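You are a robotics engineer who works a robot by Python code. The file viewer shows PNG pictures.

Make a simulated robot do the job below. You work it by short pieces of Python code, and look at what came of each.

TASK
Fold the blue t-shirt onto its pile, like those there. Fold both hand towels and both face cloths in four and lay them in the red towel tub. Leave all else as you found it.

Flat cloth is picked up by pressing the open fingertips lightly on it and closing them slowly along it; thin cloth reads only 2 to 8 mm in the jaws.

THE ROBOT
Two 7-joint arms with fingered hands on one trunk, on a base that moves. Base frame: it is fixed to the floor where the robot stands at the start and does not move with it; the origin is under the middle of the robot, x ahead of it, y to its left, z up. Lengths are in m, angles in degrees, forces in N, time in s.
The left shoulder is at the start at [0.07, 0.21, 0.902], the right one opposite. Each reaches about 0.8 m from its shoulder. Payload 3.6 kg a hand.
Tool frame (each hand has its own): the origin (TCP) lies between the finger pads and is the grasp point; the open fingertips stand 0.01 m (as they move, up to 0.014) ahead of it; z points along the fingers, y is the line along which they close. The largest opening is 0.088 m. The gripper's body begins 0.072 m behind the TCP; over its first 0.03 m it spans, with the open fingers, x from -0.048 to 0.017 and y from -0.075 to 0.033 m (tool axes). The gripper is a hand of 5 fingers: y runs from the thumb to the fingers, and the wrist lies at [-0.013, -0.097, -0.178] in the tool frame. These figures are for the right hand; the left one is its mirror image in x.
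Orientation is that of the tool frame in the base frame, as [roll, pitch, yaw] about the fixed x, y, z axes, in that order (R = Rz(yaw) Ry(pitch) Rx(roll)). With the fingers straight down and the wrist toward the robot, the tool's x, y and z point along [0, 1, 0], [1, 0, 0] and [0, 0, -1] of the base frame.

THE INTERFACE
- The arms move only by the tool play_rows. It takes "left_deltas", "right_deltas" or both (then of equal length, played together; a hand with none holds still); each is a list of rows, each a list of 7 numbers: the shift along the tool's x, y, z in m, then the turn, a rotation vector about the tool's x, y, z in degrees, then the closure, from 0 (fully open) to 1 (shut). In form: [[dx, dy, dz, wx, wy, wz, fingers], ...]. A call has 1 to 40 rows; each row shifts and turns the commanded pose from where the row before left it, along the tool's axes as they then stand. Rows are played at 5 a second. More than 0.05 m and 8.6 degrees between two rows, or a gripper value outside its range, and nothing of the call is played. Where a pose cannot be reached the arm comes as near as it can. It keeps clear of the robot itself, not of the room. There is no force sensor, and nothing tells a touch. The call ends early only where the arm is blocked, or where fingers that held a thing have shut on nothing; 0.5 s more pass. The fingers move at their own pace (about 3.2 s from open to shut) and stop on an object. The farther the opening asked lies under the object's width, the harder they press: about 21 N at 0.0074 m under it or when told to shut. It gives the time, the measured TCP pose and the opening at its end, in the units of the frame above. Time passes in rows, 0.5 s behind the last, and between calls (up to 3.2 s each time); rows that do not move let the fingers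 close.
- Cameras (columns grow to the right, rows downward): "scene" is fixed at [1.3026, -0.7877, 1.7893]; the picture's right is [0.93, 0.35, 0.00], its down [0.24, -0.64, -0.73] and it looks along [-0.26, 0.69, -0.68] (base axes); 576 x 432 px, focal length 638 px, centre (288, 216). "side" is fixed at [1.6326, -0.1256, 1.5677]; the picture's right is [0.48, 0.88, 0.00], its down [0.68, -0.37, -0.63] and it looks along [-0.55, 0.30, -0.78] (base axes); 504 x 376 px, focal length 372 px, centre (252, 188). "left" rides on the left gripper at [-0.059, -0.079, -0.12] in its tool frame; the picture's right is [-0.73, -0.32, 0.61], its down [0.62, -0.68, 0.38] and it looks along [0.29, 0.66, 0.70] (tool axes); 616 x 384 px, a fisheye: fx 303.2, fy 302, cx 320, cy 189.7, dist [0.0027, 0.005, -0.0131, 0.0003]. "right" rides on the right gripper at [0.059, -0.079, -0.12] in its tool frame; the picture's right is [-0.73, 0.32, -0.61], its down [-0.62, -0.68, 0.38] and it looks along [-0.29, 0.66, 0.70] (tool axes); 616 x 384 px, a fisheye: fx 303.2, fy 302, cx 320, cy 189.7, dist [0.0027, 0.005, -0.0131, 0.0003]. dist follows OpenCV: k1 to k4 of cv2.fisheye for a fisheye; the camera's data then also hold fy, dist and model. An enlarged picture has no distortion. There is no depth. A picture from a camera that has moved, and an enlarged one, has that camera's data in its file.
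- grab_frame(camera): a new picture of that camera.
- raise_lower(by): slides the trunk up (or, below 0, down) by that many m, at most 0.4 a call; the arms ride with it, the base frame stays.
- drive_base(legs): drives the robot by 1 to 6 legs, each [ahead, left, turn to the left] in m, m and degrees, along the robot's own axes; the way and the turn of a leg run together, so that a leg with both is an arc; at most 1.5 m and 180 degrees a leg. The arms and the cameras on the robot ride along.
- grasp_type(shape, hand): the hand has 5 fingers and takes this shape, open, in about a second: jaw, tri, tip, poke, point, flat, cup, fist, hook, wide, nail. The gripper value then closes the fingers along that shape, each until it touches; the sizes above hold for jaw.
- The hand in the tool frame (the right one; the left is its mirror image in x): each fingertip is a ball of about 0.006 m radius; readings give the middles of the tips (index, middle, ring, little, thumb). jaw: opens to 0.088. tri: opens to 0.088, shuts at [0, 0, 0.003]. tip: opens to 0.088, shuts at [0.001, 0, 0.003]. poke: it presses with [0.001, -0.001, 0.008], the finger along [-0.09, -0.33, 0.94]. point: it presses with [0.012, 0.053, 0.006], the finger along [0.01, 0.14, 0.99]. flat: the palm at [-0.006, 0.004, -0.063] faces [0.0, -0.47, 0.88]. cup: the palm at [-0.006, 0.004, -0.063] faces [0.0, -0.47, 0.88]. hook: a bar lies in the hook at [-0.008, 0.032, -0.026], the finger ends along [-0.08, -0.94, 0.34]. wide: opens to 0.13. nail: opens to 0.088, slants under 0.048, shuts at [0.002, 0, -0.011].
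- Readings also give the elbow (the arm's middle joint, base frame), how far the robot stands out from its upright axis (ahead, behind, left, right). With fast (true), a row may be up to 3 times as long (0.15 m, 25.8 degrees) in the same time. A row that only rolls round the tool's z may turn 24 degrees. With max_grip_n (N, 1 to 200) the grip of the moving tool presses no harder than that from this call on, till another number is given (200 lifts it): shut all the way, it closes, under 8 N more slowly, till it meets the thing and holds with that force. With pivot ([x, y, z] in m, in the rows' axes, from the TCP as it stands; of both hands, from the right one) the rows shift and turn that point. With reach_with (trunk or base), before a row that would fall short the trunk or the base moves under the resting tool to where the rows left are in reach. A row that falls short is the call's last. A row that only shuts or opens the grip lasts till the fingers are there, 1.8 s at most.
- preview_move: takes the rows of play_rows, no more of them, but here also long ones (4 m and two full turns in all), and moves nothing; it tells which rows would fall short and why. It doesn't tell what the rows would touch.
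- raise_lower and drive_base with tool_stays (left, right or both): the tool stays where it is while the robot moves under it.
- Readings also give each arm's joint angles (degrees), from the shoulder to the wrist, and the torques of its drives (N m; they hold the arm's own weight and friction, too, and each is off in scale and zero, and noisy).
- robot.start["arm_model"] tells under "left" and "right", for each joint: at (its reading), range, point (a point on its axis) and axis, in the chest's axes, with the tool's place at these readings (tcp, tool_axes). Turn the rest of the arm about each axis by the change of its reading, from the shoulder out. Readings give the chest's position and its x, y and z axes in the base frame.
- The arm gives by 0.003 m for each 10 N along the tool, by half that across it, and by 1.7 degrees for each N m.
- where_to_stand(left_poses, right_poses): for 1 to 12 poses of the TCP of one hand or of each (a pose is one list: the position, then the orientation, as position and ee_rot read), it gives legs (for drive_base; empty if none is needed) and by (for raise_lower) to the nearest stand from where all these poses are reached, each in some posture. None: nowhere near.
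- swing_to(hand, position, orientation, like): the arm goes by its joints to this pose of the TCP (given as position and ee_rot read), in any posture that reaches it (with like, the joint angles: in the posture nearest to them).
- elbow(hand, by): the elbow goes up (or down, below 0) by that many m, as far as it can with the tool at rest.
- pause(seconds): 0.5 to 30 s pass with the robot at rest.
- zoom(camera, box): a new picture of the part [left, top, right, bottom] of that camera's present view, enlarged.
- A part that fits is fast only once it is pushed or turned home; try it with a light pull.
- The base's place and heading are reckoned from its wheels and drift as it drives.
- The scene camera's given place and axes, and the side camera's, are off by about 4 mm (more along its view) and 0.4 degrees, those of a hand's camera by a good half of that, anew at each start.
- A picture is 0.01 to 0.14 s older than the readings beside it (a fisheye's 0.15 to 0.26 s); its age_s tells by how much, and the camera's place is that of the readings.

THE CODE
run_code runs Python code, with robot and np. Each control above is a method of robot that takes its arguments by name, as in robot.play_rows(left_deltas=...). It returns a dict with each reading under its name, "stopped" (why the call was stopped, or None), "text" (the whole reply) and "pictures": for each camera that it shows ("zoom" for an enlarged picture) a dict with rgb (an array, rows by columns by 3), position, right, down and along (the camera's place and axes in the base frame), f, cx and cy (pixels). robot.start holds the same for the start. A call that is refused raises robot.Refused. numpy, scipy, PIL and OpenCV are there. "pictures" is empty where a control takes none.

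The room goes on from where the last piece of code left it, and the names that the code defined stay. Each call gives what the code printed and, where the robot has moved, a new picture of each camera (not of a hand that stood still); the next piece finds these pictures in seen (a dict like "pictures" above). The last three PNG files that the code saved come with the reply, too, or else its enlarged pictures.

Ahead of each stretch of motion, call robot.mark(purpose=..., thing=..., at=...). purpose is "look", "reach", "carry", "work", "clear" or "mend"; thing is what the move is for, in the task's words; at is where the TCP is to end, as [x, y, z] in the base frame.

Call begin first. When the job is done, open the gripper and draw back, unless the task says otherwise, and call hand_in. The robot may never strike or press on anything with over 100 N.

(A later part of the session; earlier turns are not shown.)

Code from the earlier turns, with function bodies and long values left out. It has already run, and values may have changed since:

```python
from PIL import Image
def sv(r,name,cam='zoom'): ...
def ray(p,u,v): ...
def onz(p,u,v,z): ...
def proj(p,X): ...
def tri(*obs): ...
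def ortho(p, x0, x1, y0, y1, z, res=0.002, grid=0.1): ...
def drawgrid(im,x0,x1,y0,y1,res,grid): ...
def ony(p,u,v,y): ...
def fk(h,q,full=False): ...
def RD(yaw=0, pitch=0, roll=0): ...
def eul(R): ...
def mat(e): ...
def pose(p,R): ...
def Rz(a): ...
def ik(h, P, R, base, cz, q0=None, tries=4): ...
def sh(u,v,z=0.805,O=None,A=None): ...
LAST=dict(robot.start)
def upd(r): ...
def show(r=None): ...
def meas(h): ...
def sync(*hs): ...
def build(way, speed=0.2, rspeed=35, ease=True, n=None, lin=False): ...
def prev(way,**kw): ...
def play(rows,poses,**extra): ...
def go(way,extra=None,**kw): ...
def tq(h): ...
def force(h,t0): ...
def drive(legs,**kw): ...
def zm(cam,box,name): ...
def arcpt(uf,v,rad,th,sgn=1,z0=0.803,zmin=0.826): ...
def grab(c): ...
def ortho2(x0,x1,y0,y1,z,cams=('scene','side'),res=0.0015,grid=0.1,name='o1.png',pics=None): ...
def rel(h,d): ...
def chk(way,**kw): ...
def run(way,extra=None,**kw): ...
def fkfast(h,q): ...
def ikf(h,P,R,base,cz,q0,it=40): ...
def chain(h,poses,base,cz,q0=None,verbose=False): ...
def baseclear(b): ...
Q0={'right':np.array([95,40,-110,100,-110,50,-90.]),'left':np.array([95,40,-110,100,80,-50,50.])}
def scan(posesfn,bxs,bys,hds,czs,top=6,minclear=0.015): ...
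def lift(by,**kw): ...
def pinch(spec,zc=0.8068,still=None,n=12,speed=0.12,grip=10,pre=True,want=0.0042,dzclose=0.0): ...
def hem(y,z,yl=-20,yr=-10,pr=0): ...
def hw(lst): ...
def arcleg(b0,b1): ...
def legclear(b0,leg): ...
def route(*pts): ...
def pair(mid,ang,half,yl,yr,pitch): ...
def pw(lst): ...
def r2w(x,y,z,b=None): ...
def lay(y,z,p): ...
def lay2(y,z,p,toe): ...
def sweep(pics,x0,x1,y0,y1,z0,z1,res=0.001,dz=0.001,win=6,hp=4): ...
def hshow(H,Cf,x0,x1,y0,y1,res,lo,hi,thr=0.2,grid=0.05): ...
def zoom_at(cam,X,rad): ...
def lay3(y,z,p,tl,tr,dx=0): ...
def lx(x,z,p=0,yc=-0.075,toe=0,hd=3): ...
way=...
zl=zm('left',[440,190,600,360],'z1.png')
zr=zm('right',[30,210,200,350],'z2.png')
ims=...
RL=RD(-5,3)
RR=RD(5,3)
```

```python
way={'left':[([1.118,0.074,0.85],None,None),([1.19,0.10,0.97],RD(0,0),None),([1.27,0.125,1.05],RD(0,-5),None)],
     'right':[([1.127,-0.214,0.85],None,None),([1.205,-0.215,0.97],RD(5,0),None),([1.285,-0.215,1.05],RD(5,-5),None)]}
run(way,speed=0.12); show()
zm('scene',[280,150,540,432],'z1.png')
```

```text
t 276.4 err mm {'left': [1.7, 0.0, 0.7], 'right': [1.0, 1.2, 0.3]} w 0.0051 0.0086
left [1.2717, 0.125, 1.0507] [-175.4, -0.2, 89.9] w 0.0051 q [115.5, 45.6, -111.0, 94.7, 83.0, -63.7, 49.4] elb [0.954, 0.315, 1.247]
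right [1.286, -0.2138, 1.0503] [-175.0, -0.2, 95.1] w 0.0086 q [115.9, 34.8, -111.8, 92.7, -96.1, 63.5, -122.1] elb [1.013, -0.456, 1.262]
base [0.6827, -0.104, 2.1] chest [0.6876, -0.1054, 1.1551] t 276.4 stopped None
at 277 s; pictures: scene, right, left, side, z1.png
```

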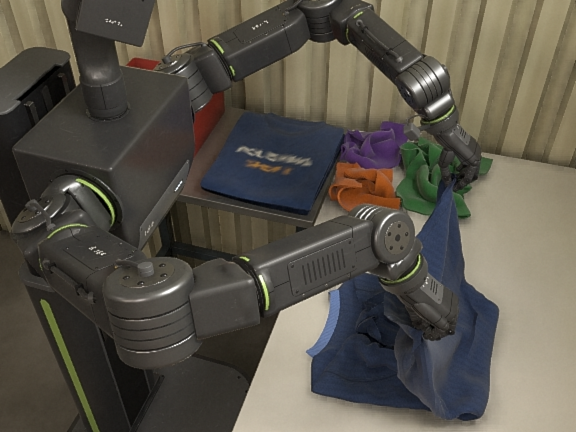

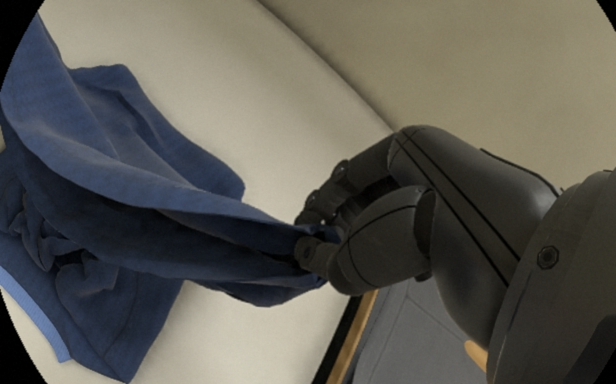

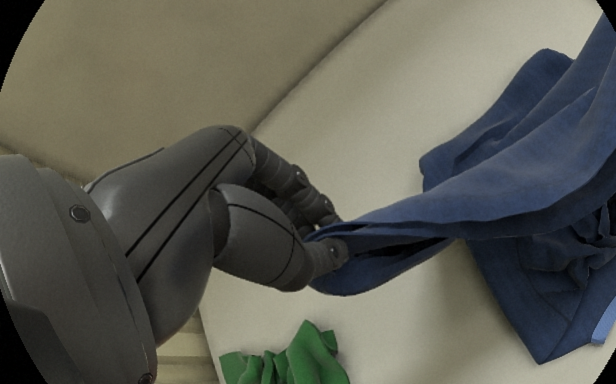

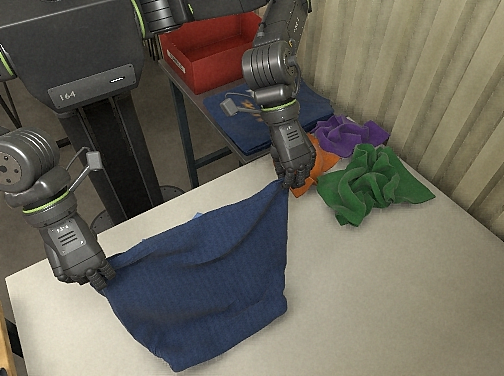

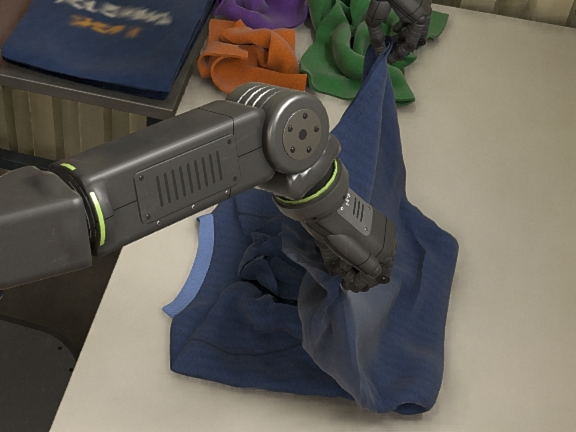

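```python
run({'left':[([1.33,0.15,1.09],RD(0,-5),None)],'right':[([1.345,-0.265,1.09],RD(3,-5),None)]},speed=0.12)
drive(route([0.86,-0.08,3]),tool_stays='both'); show()
zm('scene',[300,120,560,432],'z1.png')
```

```text
t 278.9 err mm {'left': [1.5, 0.3, 0.3], 'right': [1.1, 0.9, 0.3]} w 0.0051 0.0086
leg [0.178 0.016 0.9  ] clear 0.029
drive -> [0.8605, -0.0792, 3.1] t 283.1 stopped None w 0.0051 0.0086
left [1.3322, 0.1494, 1.0906] [-175.3, 0.0, 90.3] w 0.0051 q [127.0, 58.3, -109.9, 120.1, 84.7, -73.7, 59.7] elb [1.061, 0.387, 1.259]
right [1.3463, -0.2651, 1.0905] [-175.4, 0.0, 92.9] w 0.0086 q [129.5, 58.6, -112.1, 122.0, -95.6, 74.5, -116.6] elb [1.103, -0.527, 1.263]
base [0.8605, -0.0792, 3.1] chest [0.8647, -0.0811, 1.1556] t 283.1 stopped None
at 283 s; pictures: scene, right, left, side, z1.png
```

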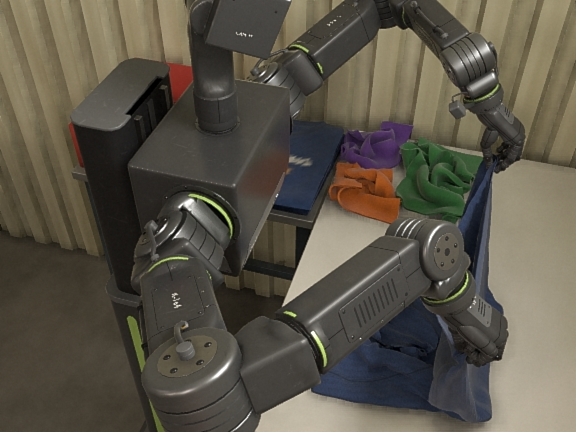

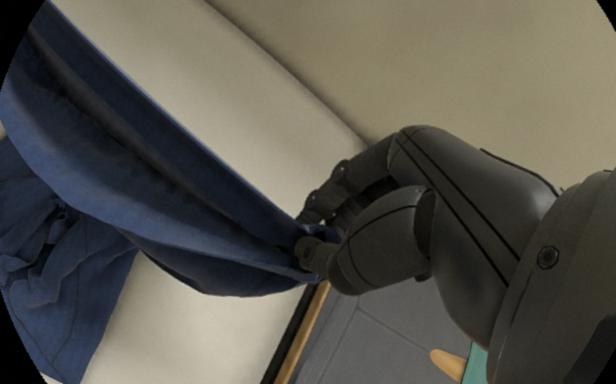

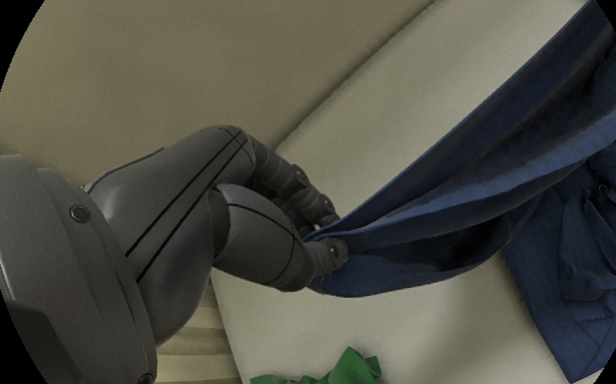

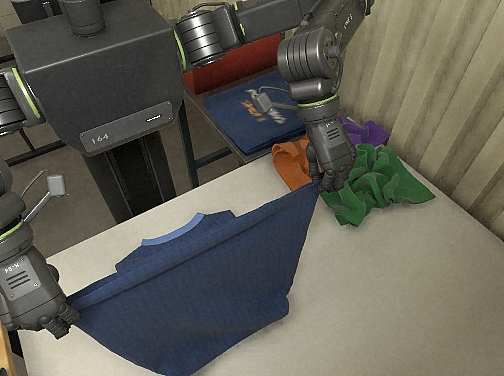

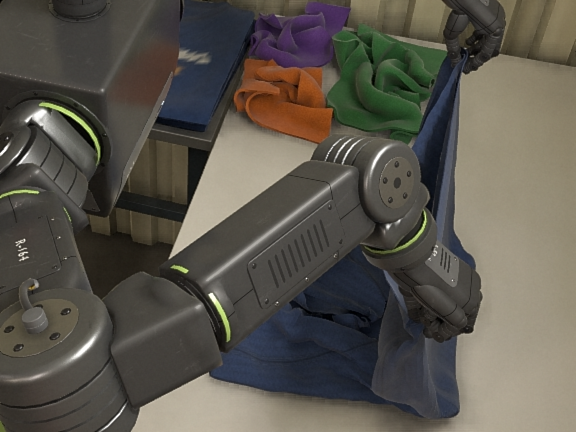

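```python
run({'left':[([1.38,0.152,1.095],RD(2,0),None),([1.46,0.155,1.015],RD(3,0),None)],'right':[([1.395,-0.263,1.095],RD(3,0),None),([1.475,-0.26,1.015],RD(3,0),None)]},speed=0.13)
drive(route([0.935,-0.075,3]),tool_stays='both')
run({'left':[([1.55,0.158,0.915],RD(3,0),None),([1.625,0.16,0.83],RD(3,0),None)],'right':[([1.565,-0.257,0.915],RD(3,0),None),([1.64,-0.255,0.83],RD(3,0),None)]},speed=0.12); show()
ortho2(0.98,1.75,-0.4,0.3,0.81,cams=('scene','side'),res=0.0012,grid=0.05)
```

```text
t 286.0 err mm {'left': [-0.6, 0.4, -0.2], 'right': [-0.2, 0.3, -0.1]} w 0.0051 0.0086
leg [ 0.075  0.    -0.1  ] clear 0.028
drive -> [0.9326, -0.0778, 2.9] t 288.3 stopped None w 0.0051 0.0086
t 291.7 err mm {'left': [1.2, -0.6, -0.5], 'right': [0.3, -0.3, -0.7]} w 0.0051 0.0086
left [1.6262, 0.1594, 0.8295] [180.0, 0.1, 93.0] w 0.0051 q [86.9, 26.1, -116.8, 58.3, 71.9, -35.6, 51.1] elb [1.275, 0.263, 1.128]
right [1.6403, -0.2553, 0.8293] [179.9, 0.1, 92.9] w 0.0086 q [87.7, 28.6, -117.8, 61.4, -109.4, 34.9, -127.7] elb [1.303, -0.393, 1.132]
base [0.9325, -0.0778, 2.9] chest [0.9404, -0.0766, 1.1566] t 291.7 stopped None
at 292 s; pictures: scene, right, left, side, o1.png
```

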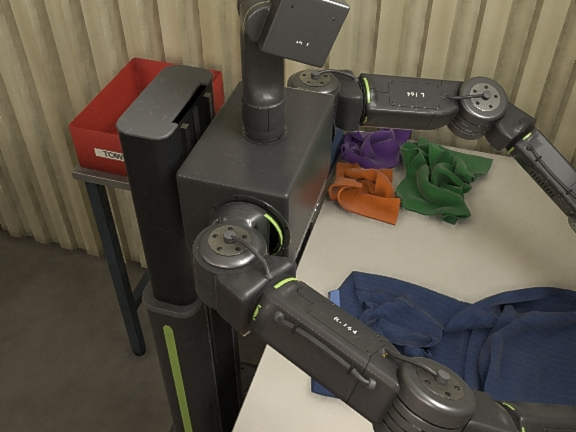

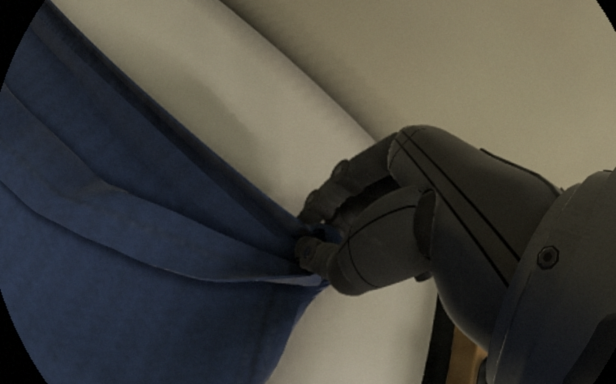

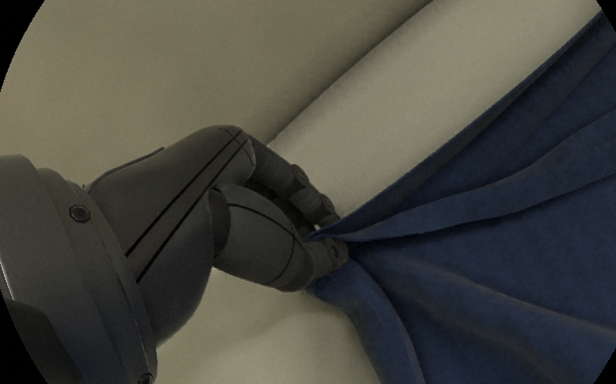

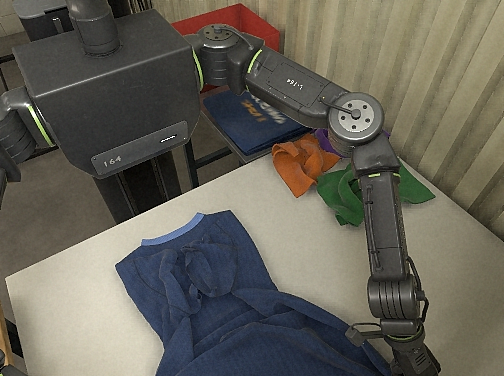

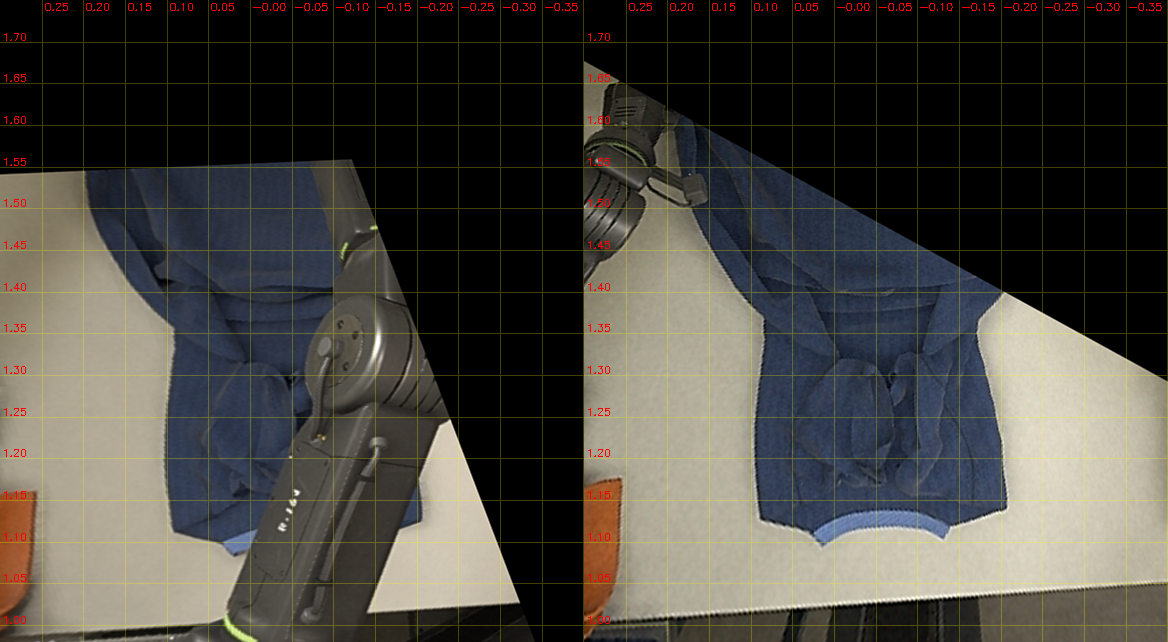

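```python
run({'right':[(rel('right',[0.003,0,-0.006]),None,0.6),(rel('right',[0.012,-0.005,0.04]),None,0.52),(rel('right',[-0.015,-0.05,0.11]),RD(3,0),0.52)]},speed=0.1)
zr=zm('right',[40,100,340,384],'z1.png')
Image.fromarray(ortho(grab('right'),1.4,1.75,-0.4,0.0,0.805,res=0.0005,grid=0.02)).save('o1.png')
```

```text
t 296.4 err mm {'right': [0.8, 1.0, -0.9]} w 0.0051 0.0421
at 297 s; pictures: scene, right, side, z1.png, o1.png
```

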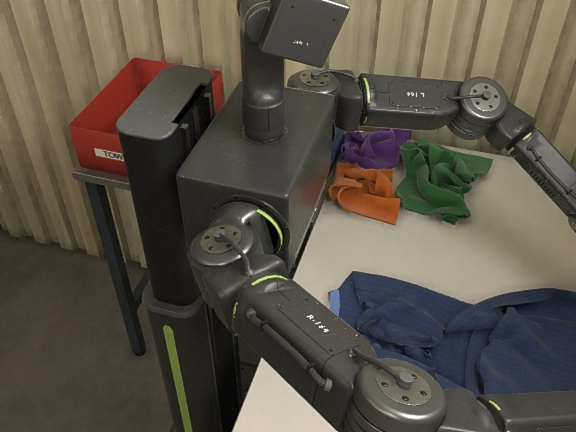

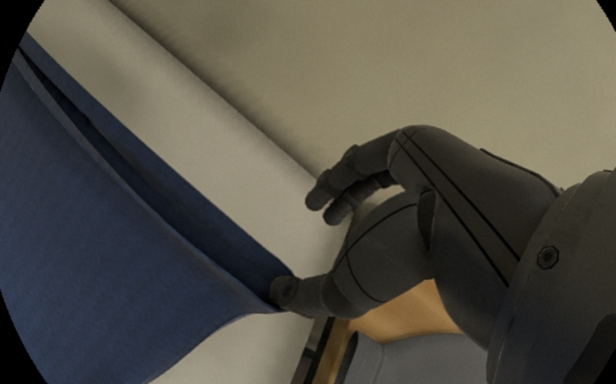

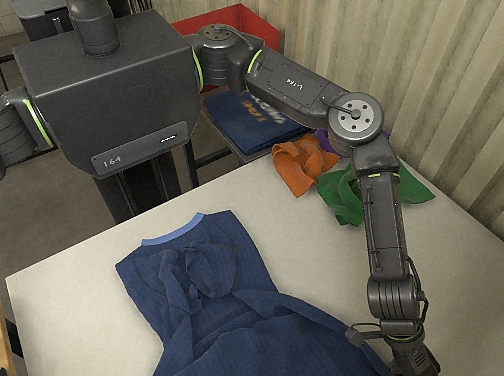

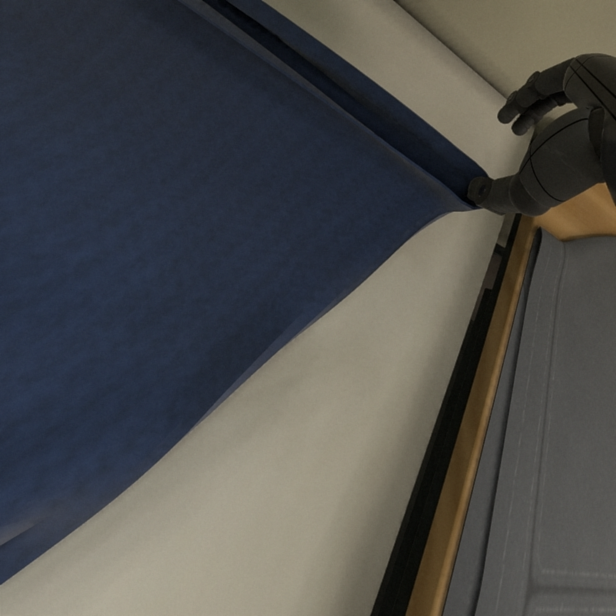

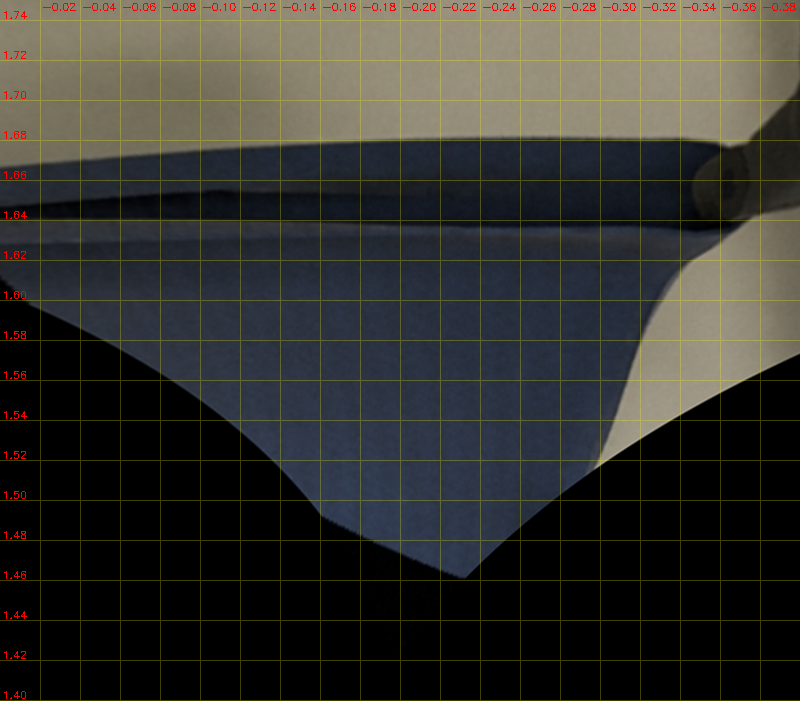

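```python
go({'right':[(rel('right',[-0.016,0.002,0]),None,1.0)]},n=9,ease=False,extra={'max_grip_n':10})
run({'right':[([1.635,-0.295,0.87],None,None),([1.645,-0.290,0.826],None,None)],'left':[([1.625,0.172,0.83],None,None),([1.622,0.180,0.826],None,None)]},speed=0.1)
robot.mark(purpose='work',thing='blue t-shirt',at=[1.63,-0.012,0.826])
run({'left':[([1.62,0.135,0.865],RD(0,0),None),([1.62,0.082,0.893],RD(-10,0),None),([1.625,0.03,0.865],RD(-20,0),None),([1.63,-0.012,0.828],RD(-25,0),None)]},speed=0.1); show()
ortho2(0.98,1.75,-0.4,0.3,0.81,cams=('scene','side'),res=0.0012,grid=0.05)
```

```text
t 299.1 err mm {'right': [0.3, 0.2, -0.7]} w 0.0051 0.0
t 301.6 err mm {'right': [0.4, -0.1, -0.7], 'left': [1.0, -0.4, -1.1]} w 0.0051 0.0
t 305.6 err mm {'left': [1.1, -0.2, -0.3]} w 0.0051 0.0
left [1.6311, -0.0122, 0.8277] [179.9, -0.1, 64.8] w 0.0051 q [80.9, 7.8, -107.2, 43.4, 88.8, -34.0, 13.1] elb [1.297, 0.166, 1.1]
right [1.6458, -0.2907, 0.8247] [180.0, 0.0, 92.9] w 0.0 q [86.6, 30.9, -117.6, 58.0, -104.2, 32.3, -135.7] elb [1.298, -0.405, 1.128]
base [0.9325, -0.0778, 2.9] chest [0.9405, -0.0772, 1.1573] t 305.6 stopped None
at 306 s; pictures: scene, right, left, side, o1.png
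```

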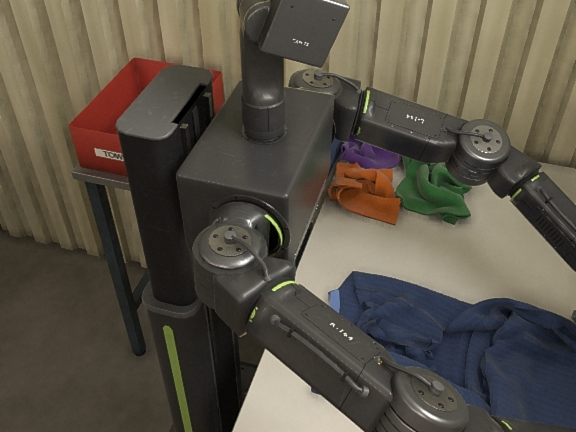

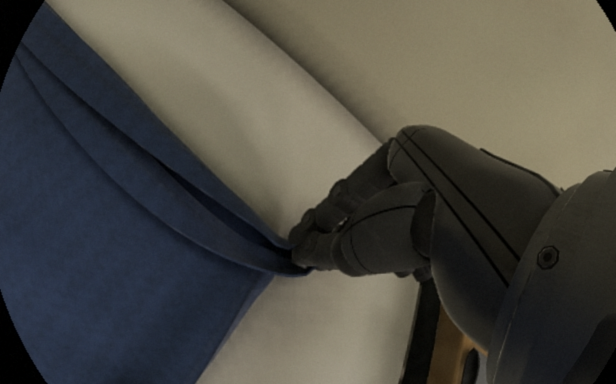

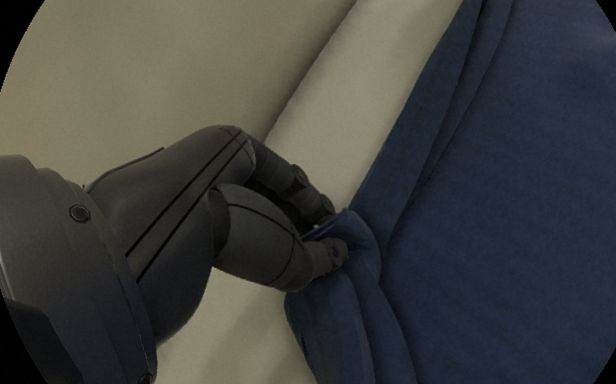

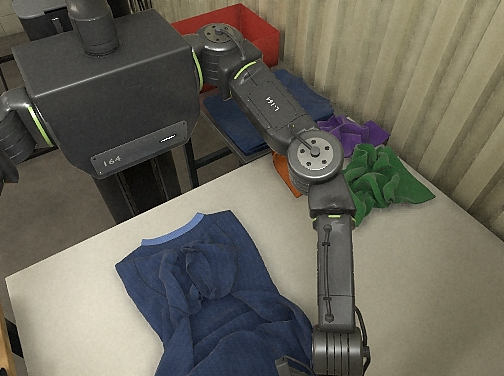

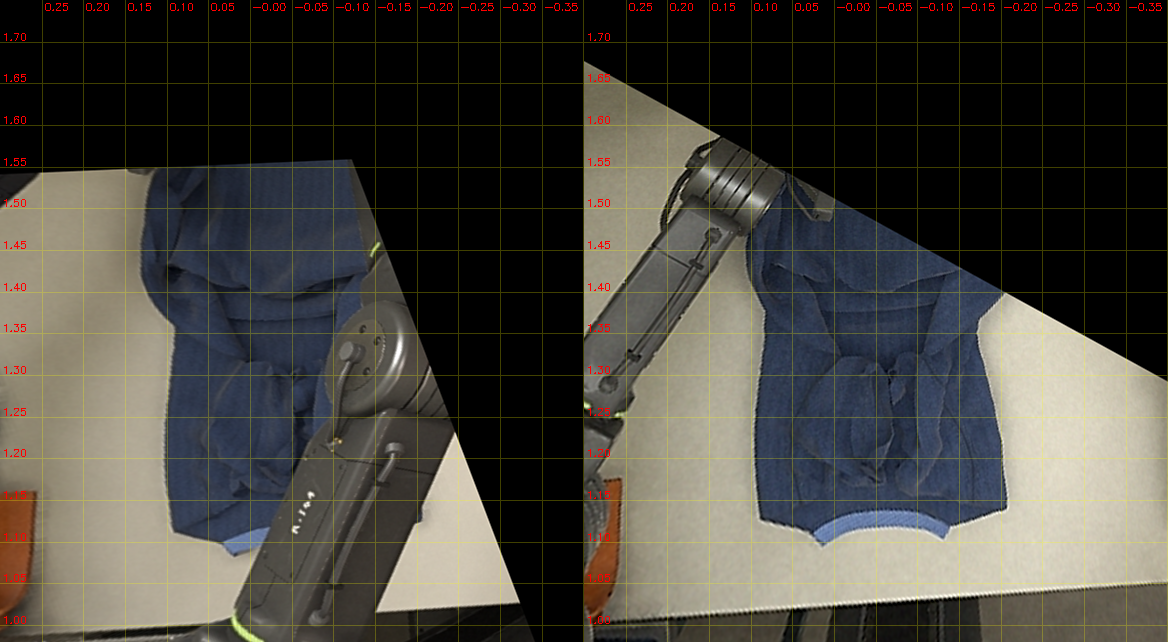

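```python
run({'left':[(rel('left',[0.002,0,-0.004]),None,0.66),(rel('left',[0.005,-0.035,-0.004]),RD(-20,0),0.6),(rel('left',[0.0,-0.02,0.05]),RD(-10,0),0.55),([1.60,0.13,0.97],RD(0,0),0.55)]},speed=0.11)
zl=zm('left',[340,60,616,384],'z1.png')
Image.fromarray(ortho(grab('left'),1.35,1.75,-0.25,0.2,0.808,res=0.0006,grid=0.02)).save('o1.png')
```

```text
t 311.8 err mm {'left': [0.5, -0.4, -0.8]} w 0.0386 0.0
at 312 s; pictures: scene, left, side, z1.png, o1.png
```

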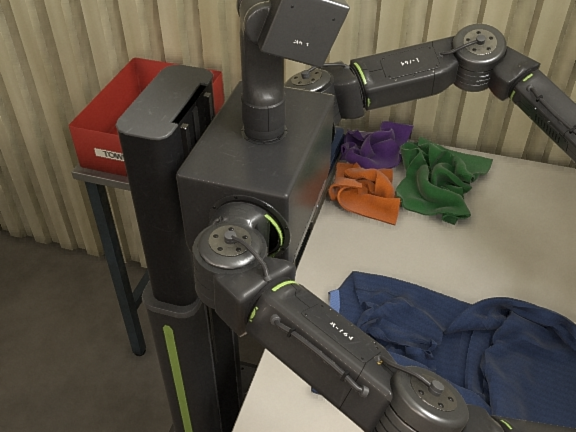

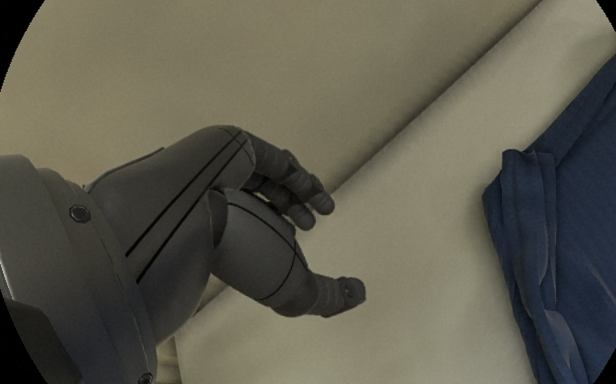

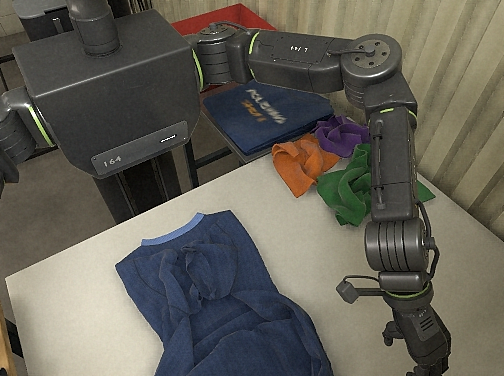

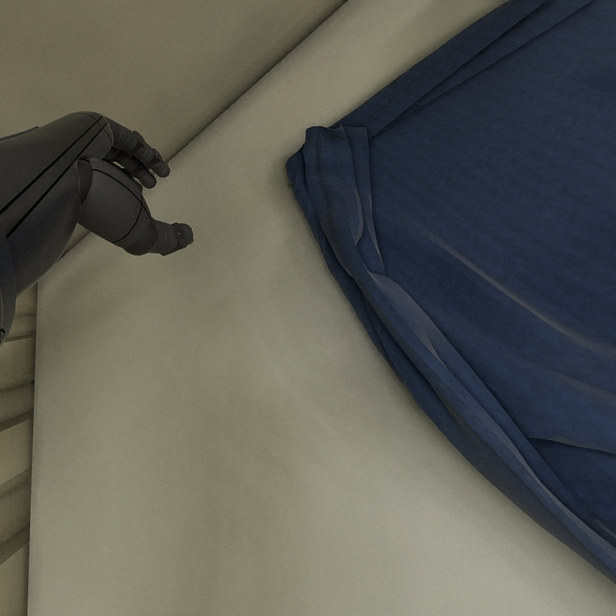

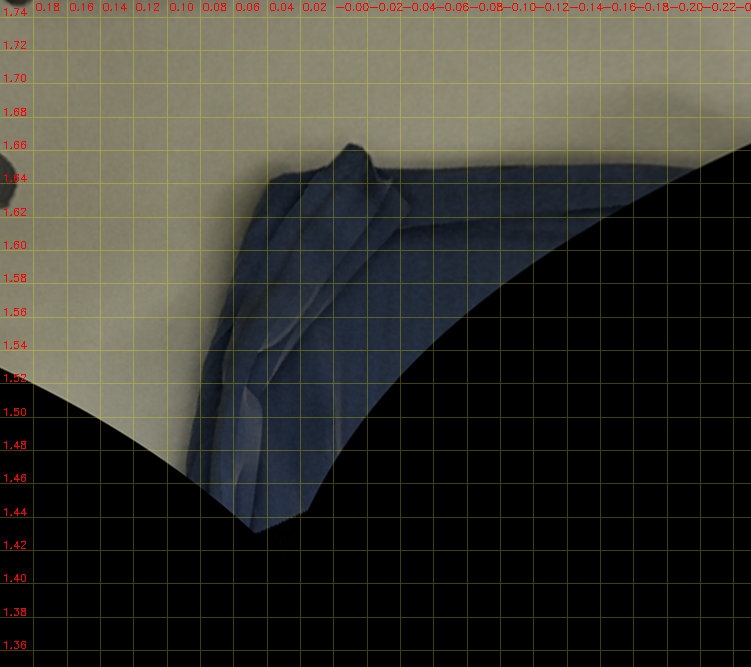

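```python
za=zm('side',[135,215,265,325],'z1.png'); zb=zm('scene',[335,260,475,375],'z2.png'); zl=zm('left',[470,130,600,290],'z3.png')
```

```text
at 312 s; pictures: z1.png, z2.png, z3.png
```

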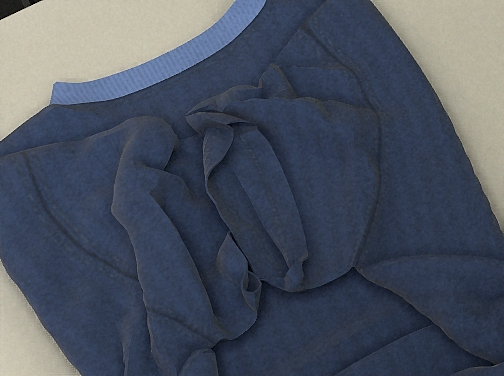

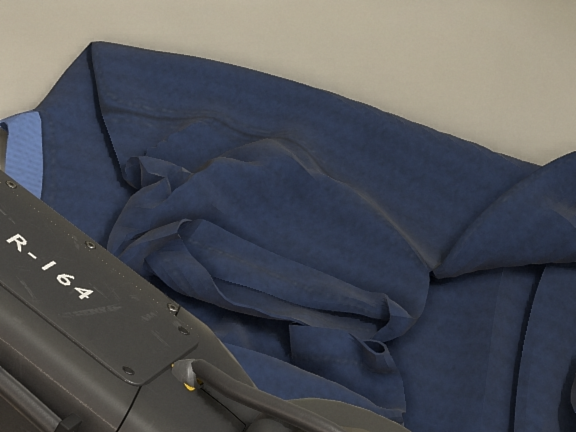

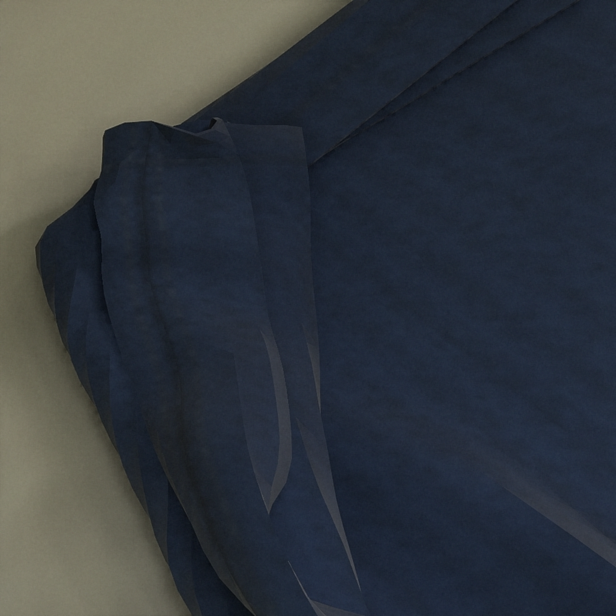

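```python
show()
from PIL import Image
a=grab('scene'); b=grab('side')
Image.fromarray(a['rgb']).resize((1152,864)).save('a.png')
Image.fromarray(b['rgb']).resize((1008,752)).save('b.png')
ortho2(0.95,1.8,-0.5,0.45,0.803,name='c.png')
```

```text
left [1.6005, 0.1296, 0.9692] [179.8, 0.1, 89.9] w 0.0386 q [104.8, 32.3, -116.3, 77.3, 77.3, -48.0, 51.6] elb [1.255, 0.292, 1.214]
right [1.6457, -0.2903, 0.8248] [180.0, 0.0, 92.9] w 0.0 q [86.7, 31.0, -117.6, 58.1, -104.2, 32.3, -135.8] elb [1.298, -0.405, 1.127]
base [0.9325, -0.0778, 2.9] chest [0.9404, -0.0766, 1.1565] t 311.8 stopped None
at 312 s; pictures: a.png, b.png, c.png
```

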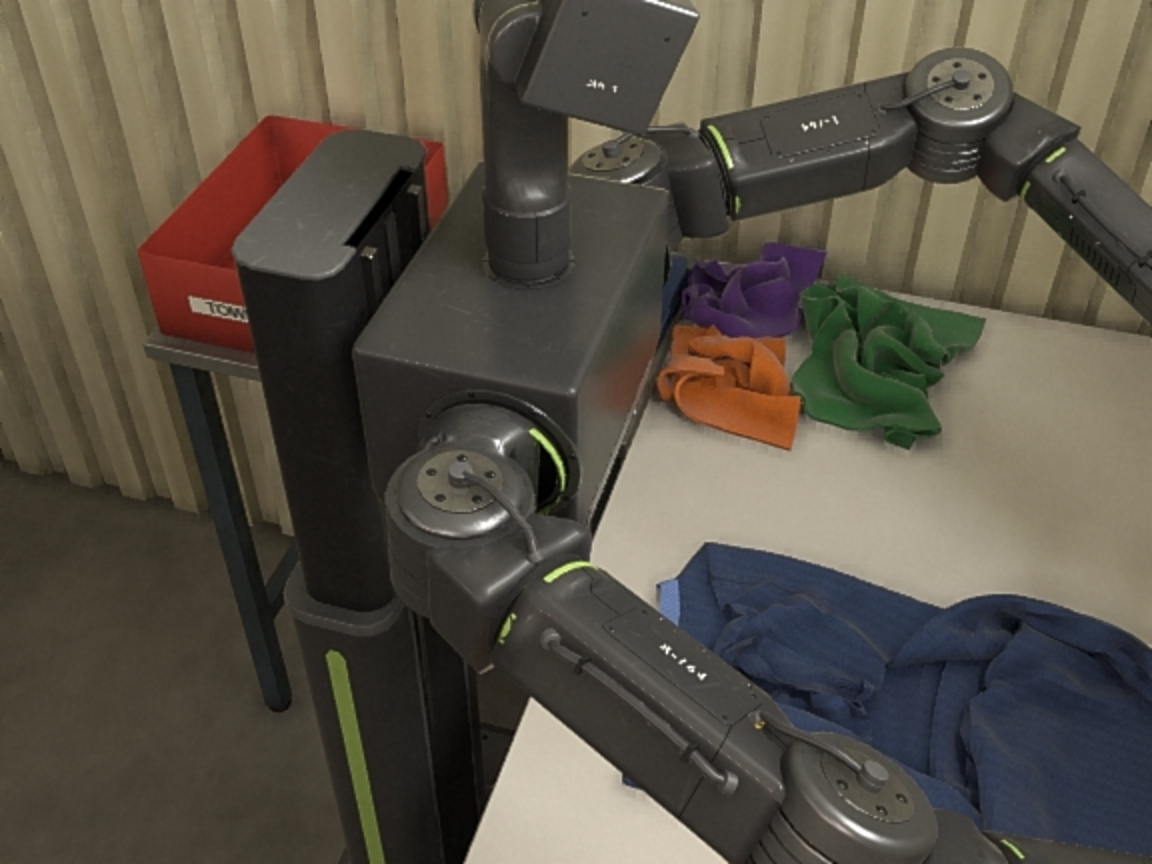

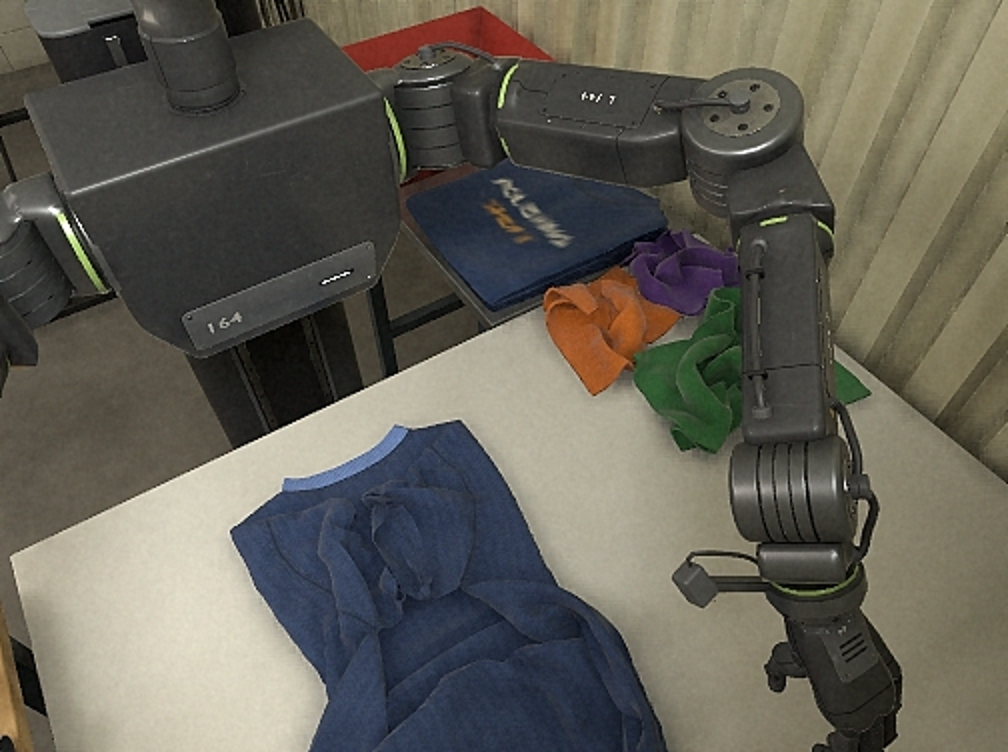

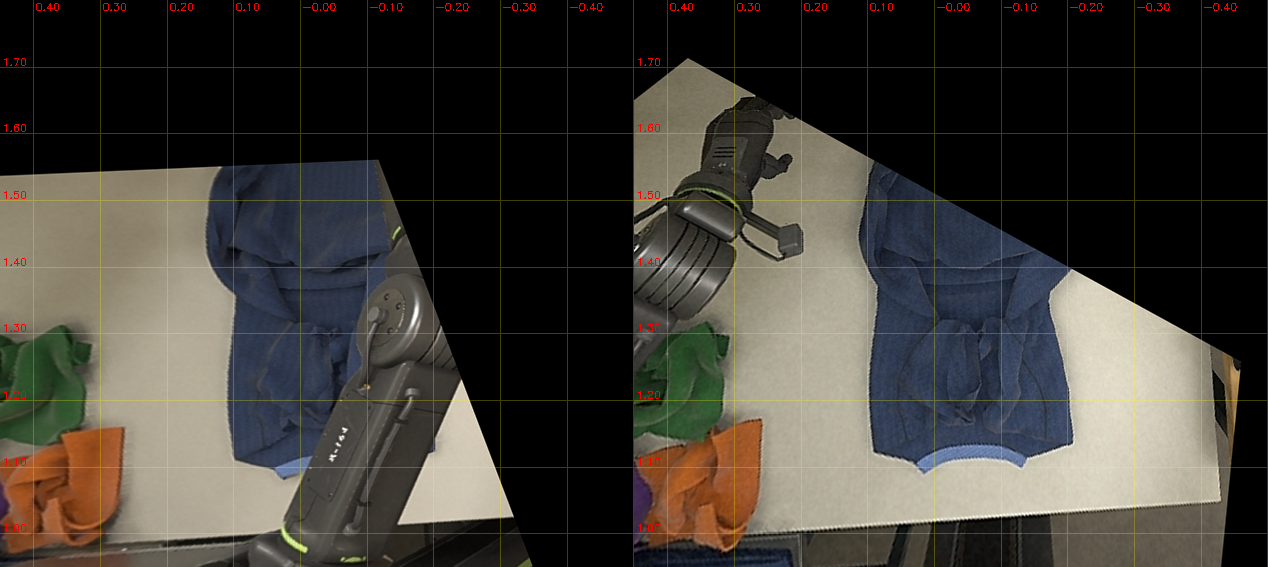

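```python
l=grab('left'); r=grab('right')
Image.fromarray(np.vstack([np.array(Image.fromarray(l['rgb']).resize((1232,768))),np.array(Image.fromarray(r['rgb']).resize((1232,768)))])).save('a.png')
z=zm('side',[130,215,270,335],'b.png')
z2=zm('scene',[330,280,480,400],'c.png')
```

```text
at 312 s; pictures: a.png, b.png, c.png
```

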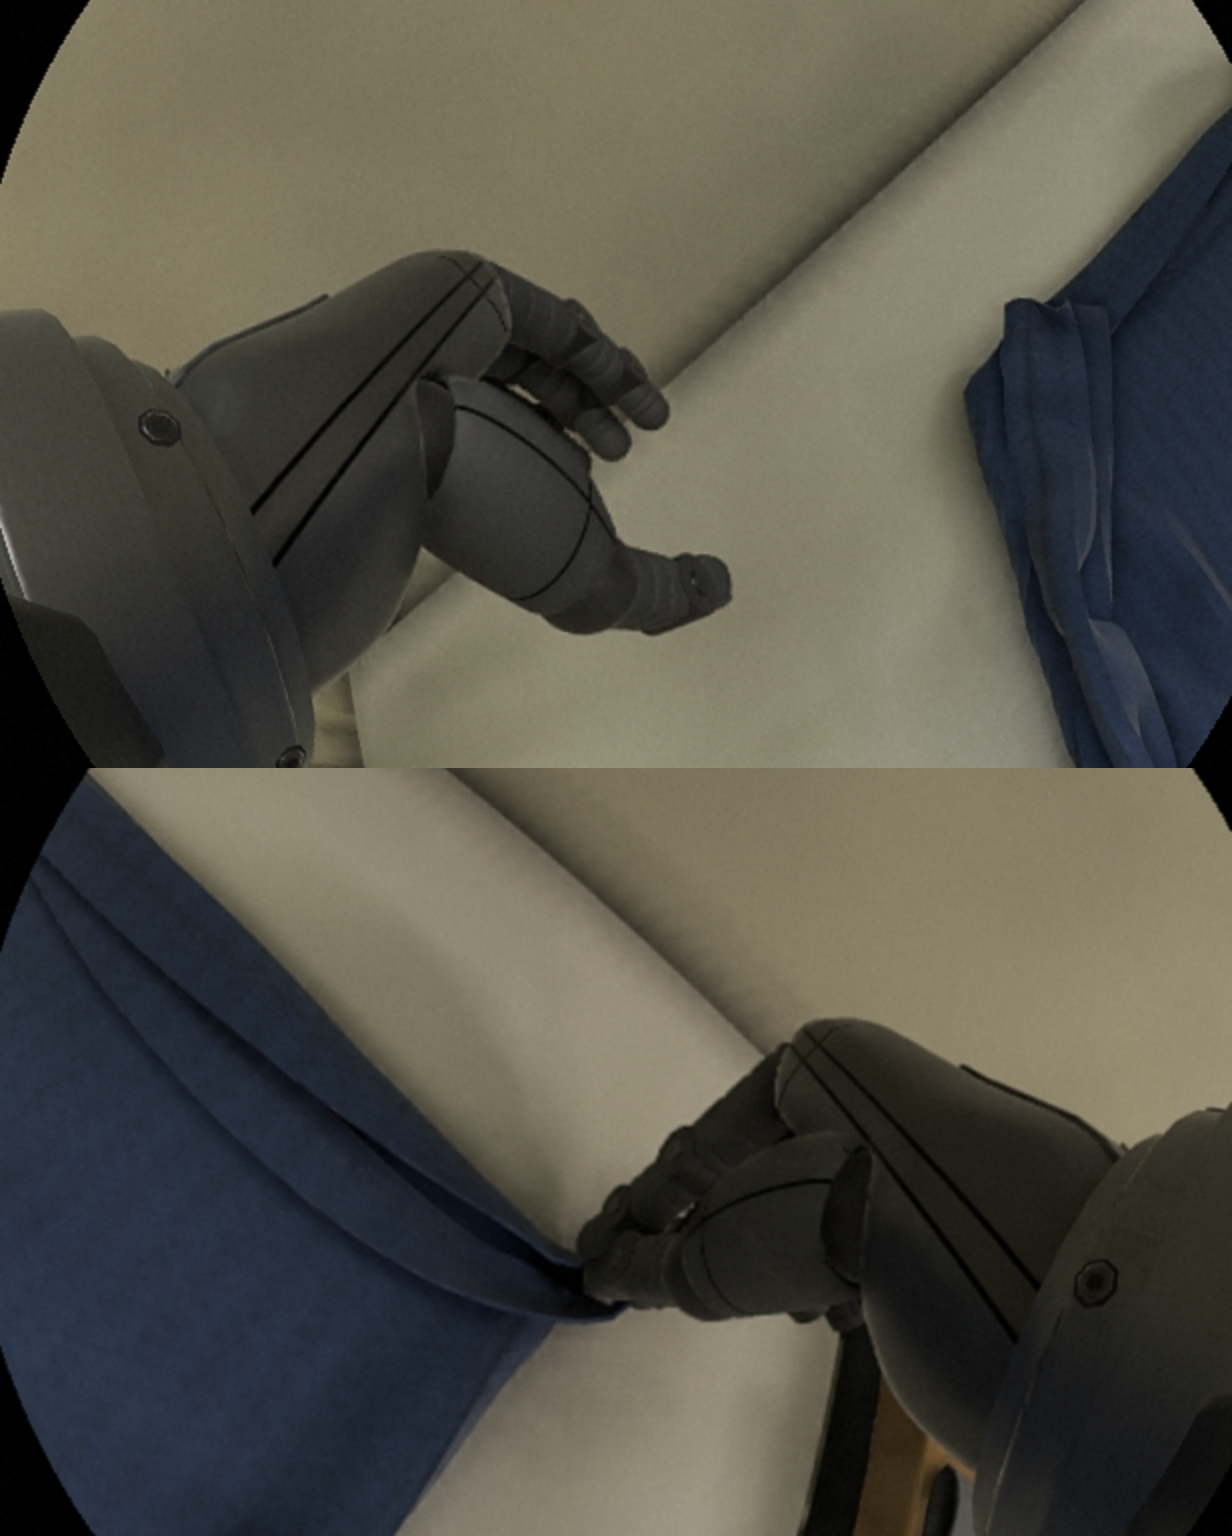

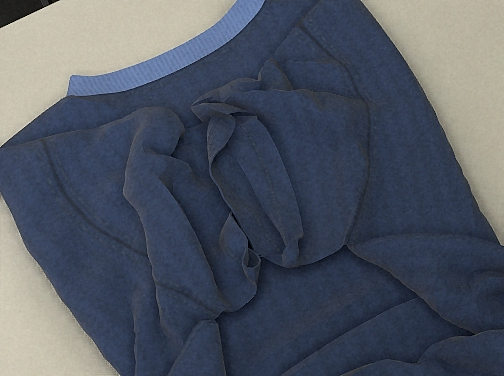

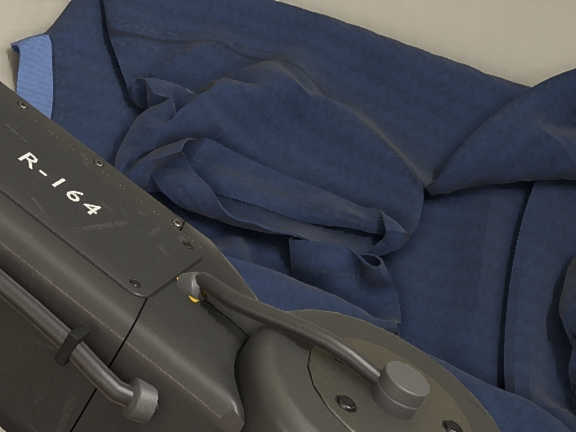

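```python
zl=zm('left',[470,110,600,240],'a.png')
zl2=zm('left',[470,200,616,384],'b.png')
ims=[ortho(l,1.3,1.8,-0.25,0.25,0.81,res=0.0006,grid=0.05)]
Image.fromarray(np.hstack(ims)).save('c.png')
```

```text
at 312 s; pictures: a.png, b.png, c.png
```

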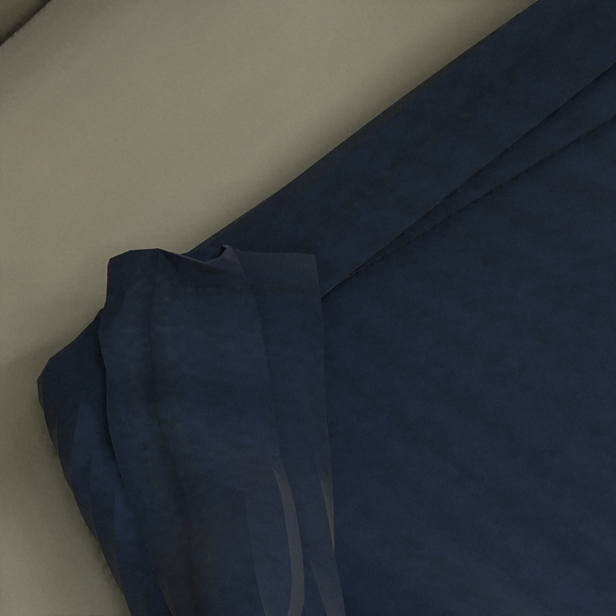

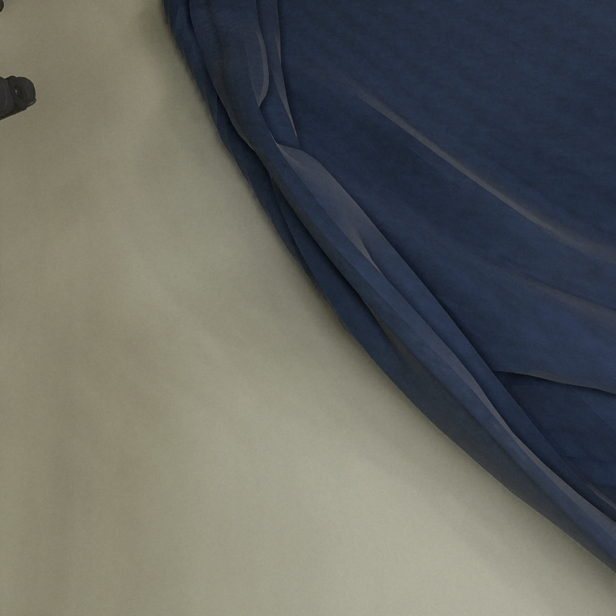

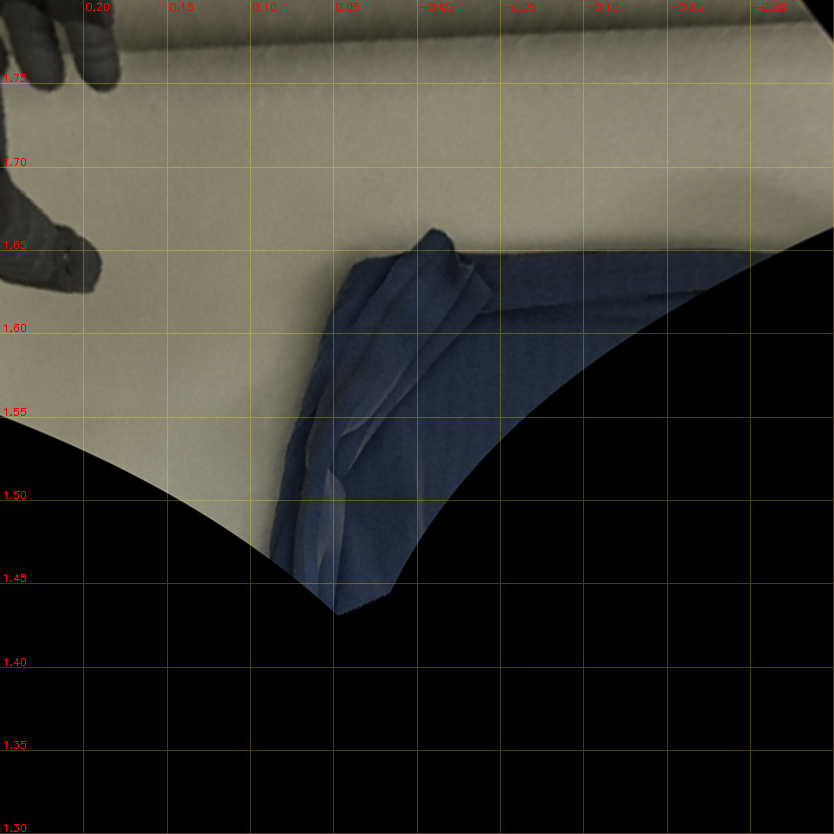

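```python
b=np.array(LAST['robot x, y, heading'])
for cz in [1.1,1.157,1.25]:
    print(cz,[(yaw,round(ikf('left',np.array([1.635,-0.01,0.815]),RD(yaw),b,cz,np.array(LAST['left_joint angles']))[2])) for yaw in [-90,-75,-60,-45,-30,0,30,55]])
for bx in [0.75,0.8,0.85,0.9]:
  for cz in [1.157,1.3]:
    print(bx,cz,[(yaw,round(ikf('right',np.array([1.19,-0.045,0.82]),RD(yaw),np.array([bx,-0.08,3]),cz,Q0['right'])[2])) for yaw in [-90,-75,-60,-45,-30,0,30,55,90]])
```

```text
1.1 [(-90, -31), (-75, -20), (-60, -9), (-45, 5), (-30, 20), (0, 27), (30, 12), (55, -12)]
1.157 [(-90, -37), (-75, -26), (-60, -15), (-45, -5), (-30, 8), (0, 18), (30, -2), (55, -18)]
1.25 [(-90, -52), (-75, -43), (-60, -34), (-45, -22), (-30, -19), (0, -12), (30, -20), (55, -33)]
0.75 1.157 [(-90, -2), (-75, 2), (-60, 4), (-45, 7), (-30, 9), (0, 13), (30, 16), (55, 27), (90, -79)]
0.75 1.3 [(-90, -8), (-75, 0), (-60, 2), (-45, 4), (-30, 6), (0, 12), (30, -4), (55, 14), (90, -3)]
0.8 1.157 [(-90, 1), (-75, 3), (-60, 5), (-45, 6), (-30, 8), (0, 11), (30, 12), (55, 19), (90, 4)]
0.8 1.3 [(-90, -3), (-75, 0), (-60, 1), (-45, 2), (-30, 3), (0, 9), (30, -17), (55, 6), (90, 7)]
0.85 1.157 [(-90, 3), (-75, 2), (-60, 2), (-45, 3), (-30, 5), (0, 8), (30, 10), (55, 11), (90, 18)]
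0.85 1.3 [(-90, 0), (-75, 0), (-60, 0), (-45, 0), (-30, 0), (0, 3), (30, -24), (55, -7), (90, 18)]
0.9 1.157 [(-90, 1), (-75, 0), (-60, -2), (-45, -2), (-30, 0), (0, 4), (30, 7), (55, 4), (90, 15)]
0.9 1.3 [(-90, 0), (-75, 0), (-60, 0), (-45, -2), (-30, -3), (0, -6), (30, -23), (55, -33), (90, 15)]
at 312 s; pictures: none, as the robot has not moved
```

```python
l0=l; zl0=zl
robot.mark(purpose='mend',thing='blue t-shirt, left hem corner',at=[1.635,-0.005,0.82])
run({'left':[((1.625,0.02,0.885),RD(-25),0.45)]},speed=0.15)
l1=grab('left')
zl1=zm('left',[290,130,480,320],'a.png')
Image.fromarray(ortho(l1,1.5,1.75,-0.13,0.12,0.815,res=0.0003,grid=0.05)).save('c.png')
```

```text
t 313.7 err mm {'left': [0.2, -1.1, -1.0]} w 0.0476 0.0
at 314 s; pictures: scene, left, side, a.png, c.png
```

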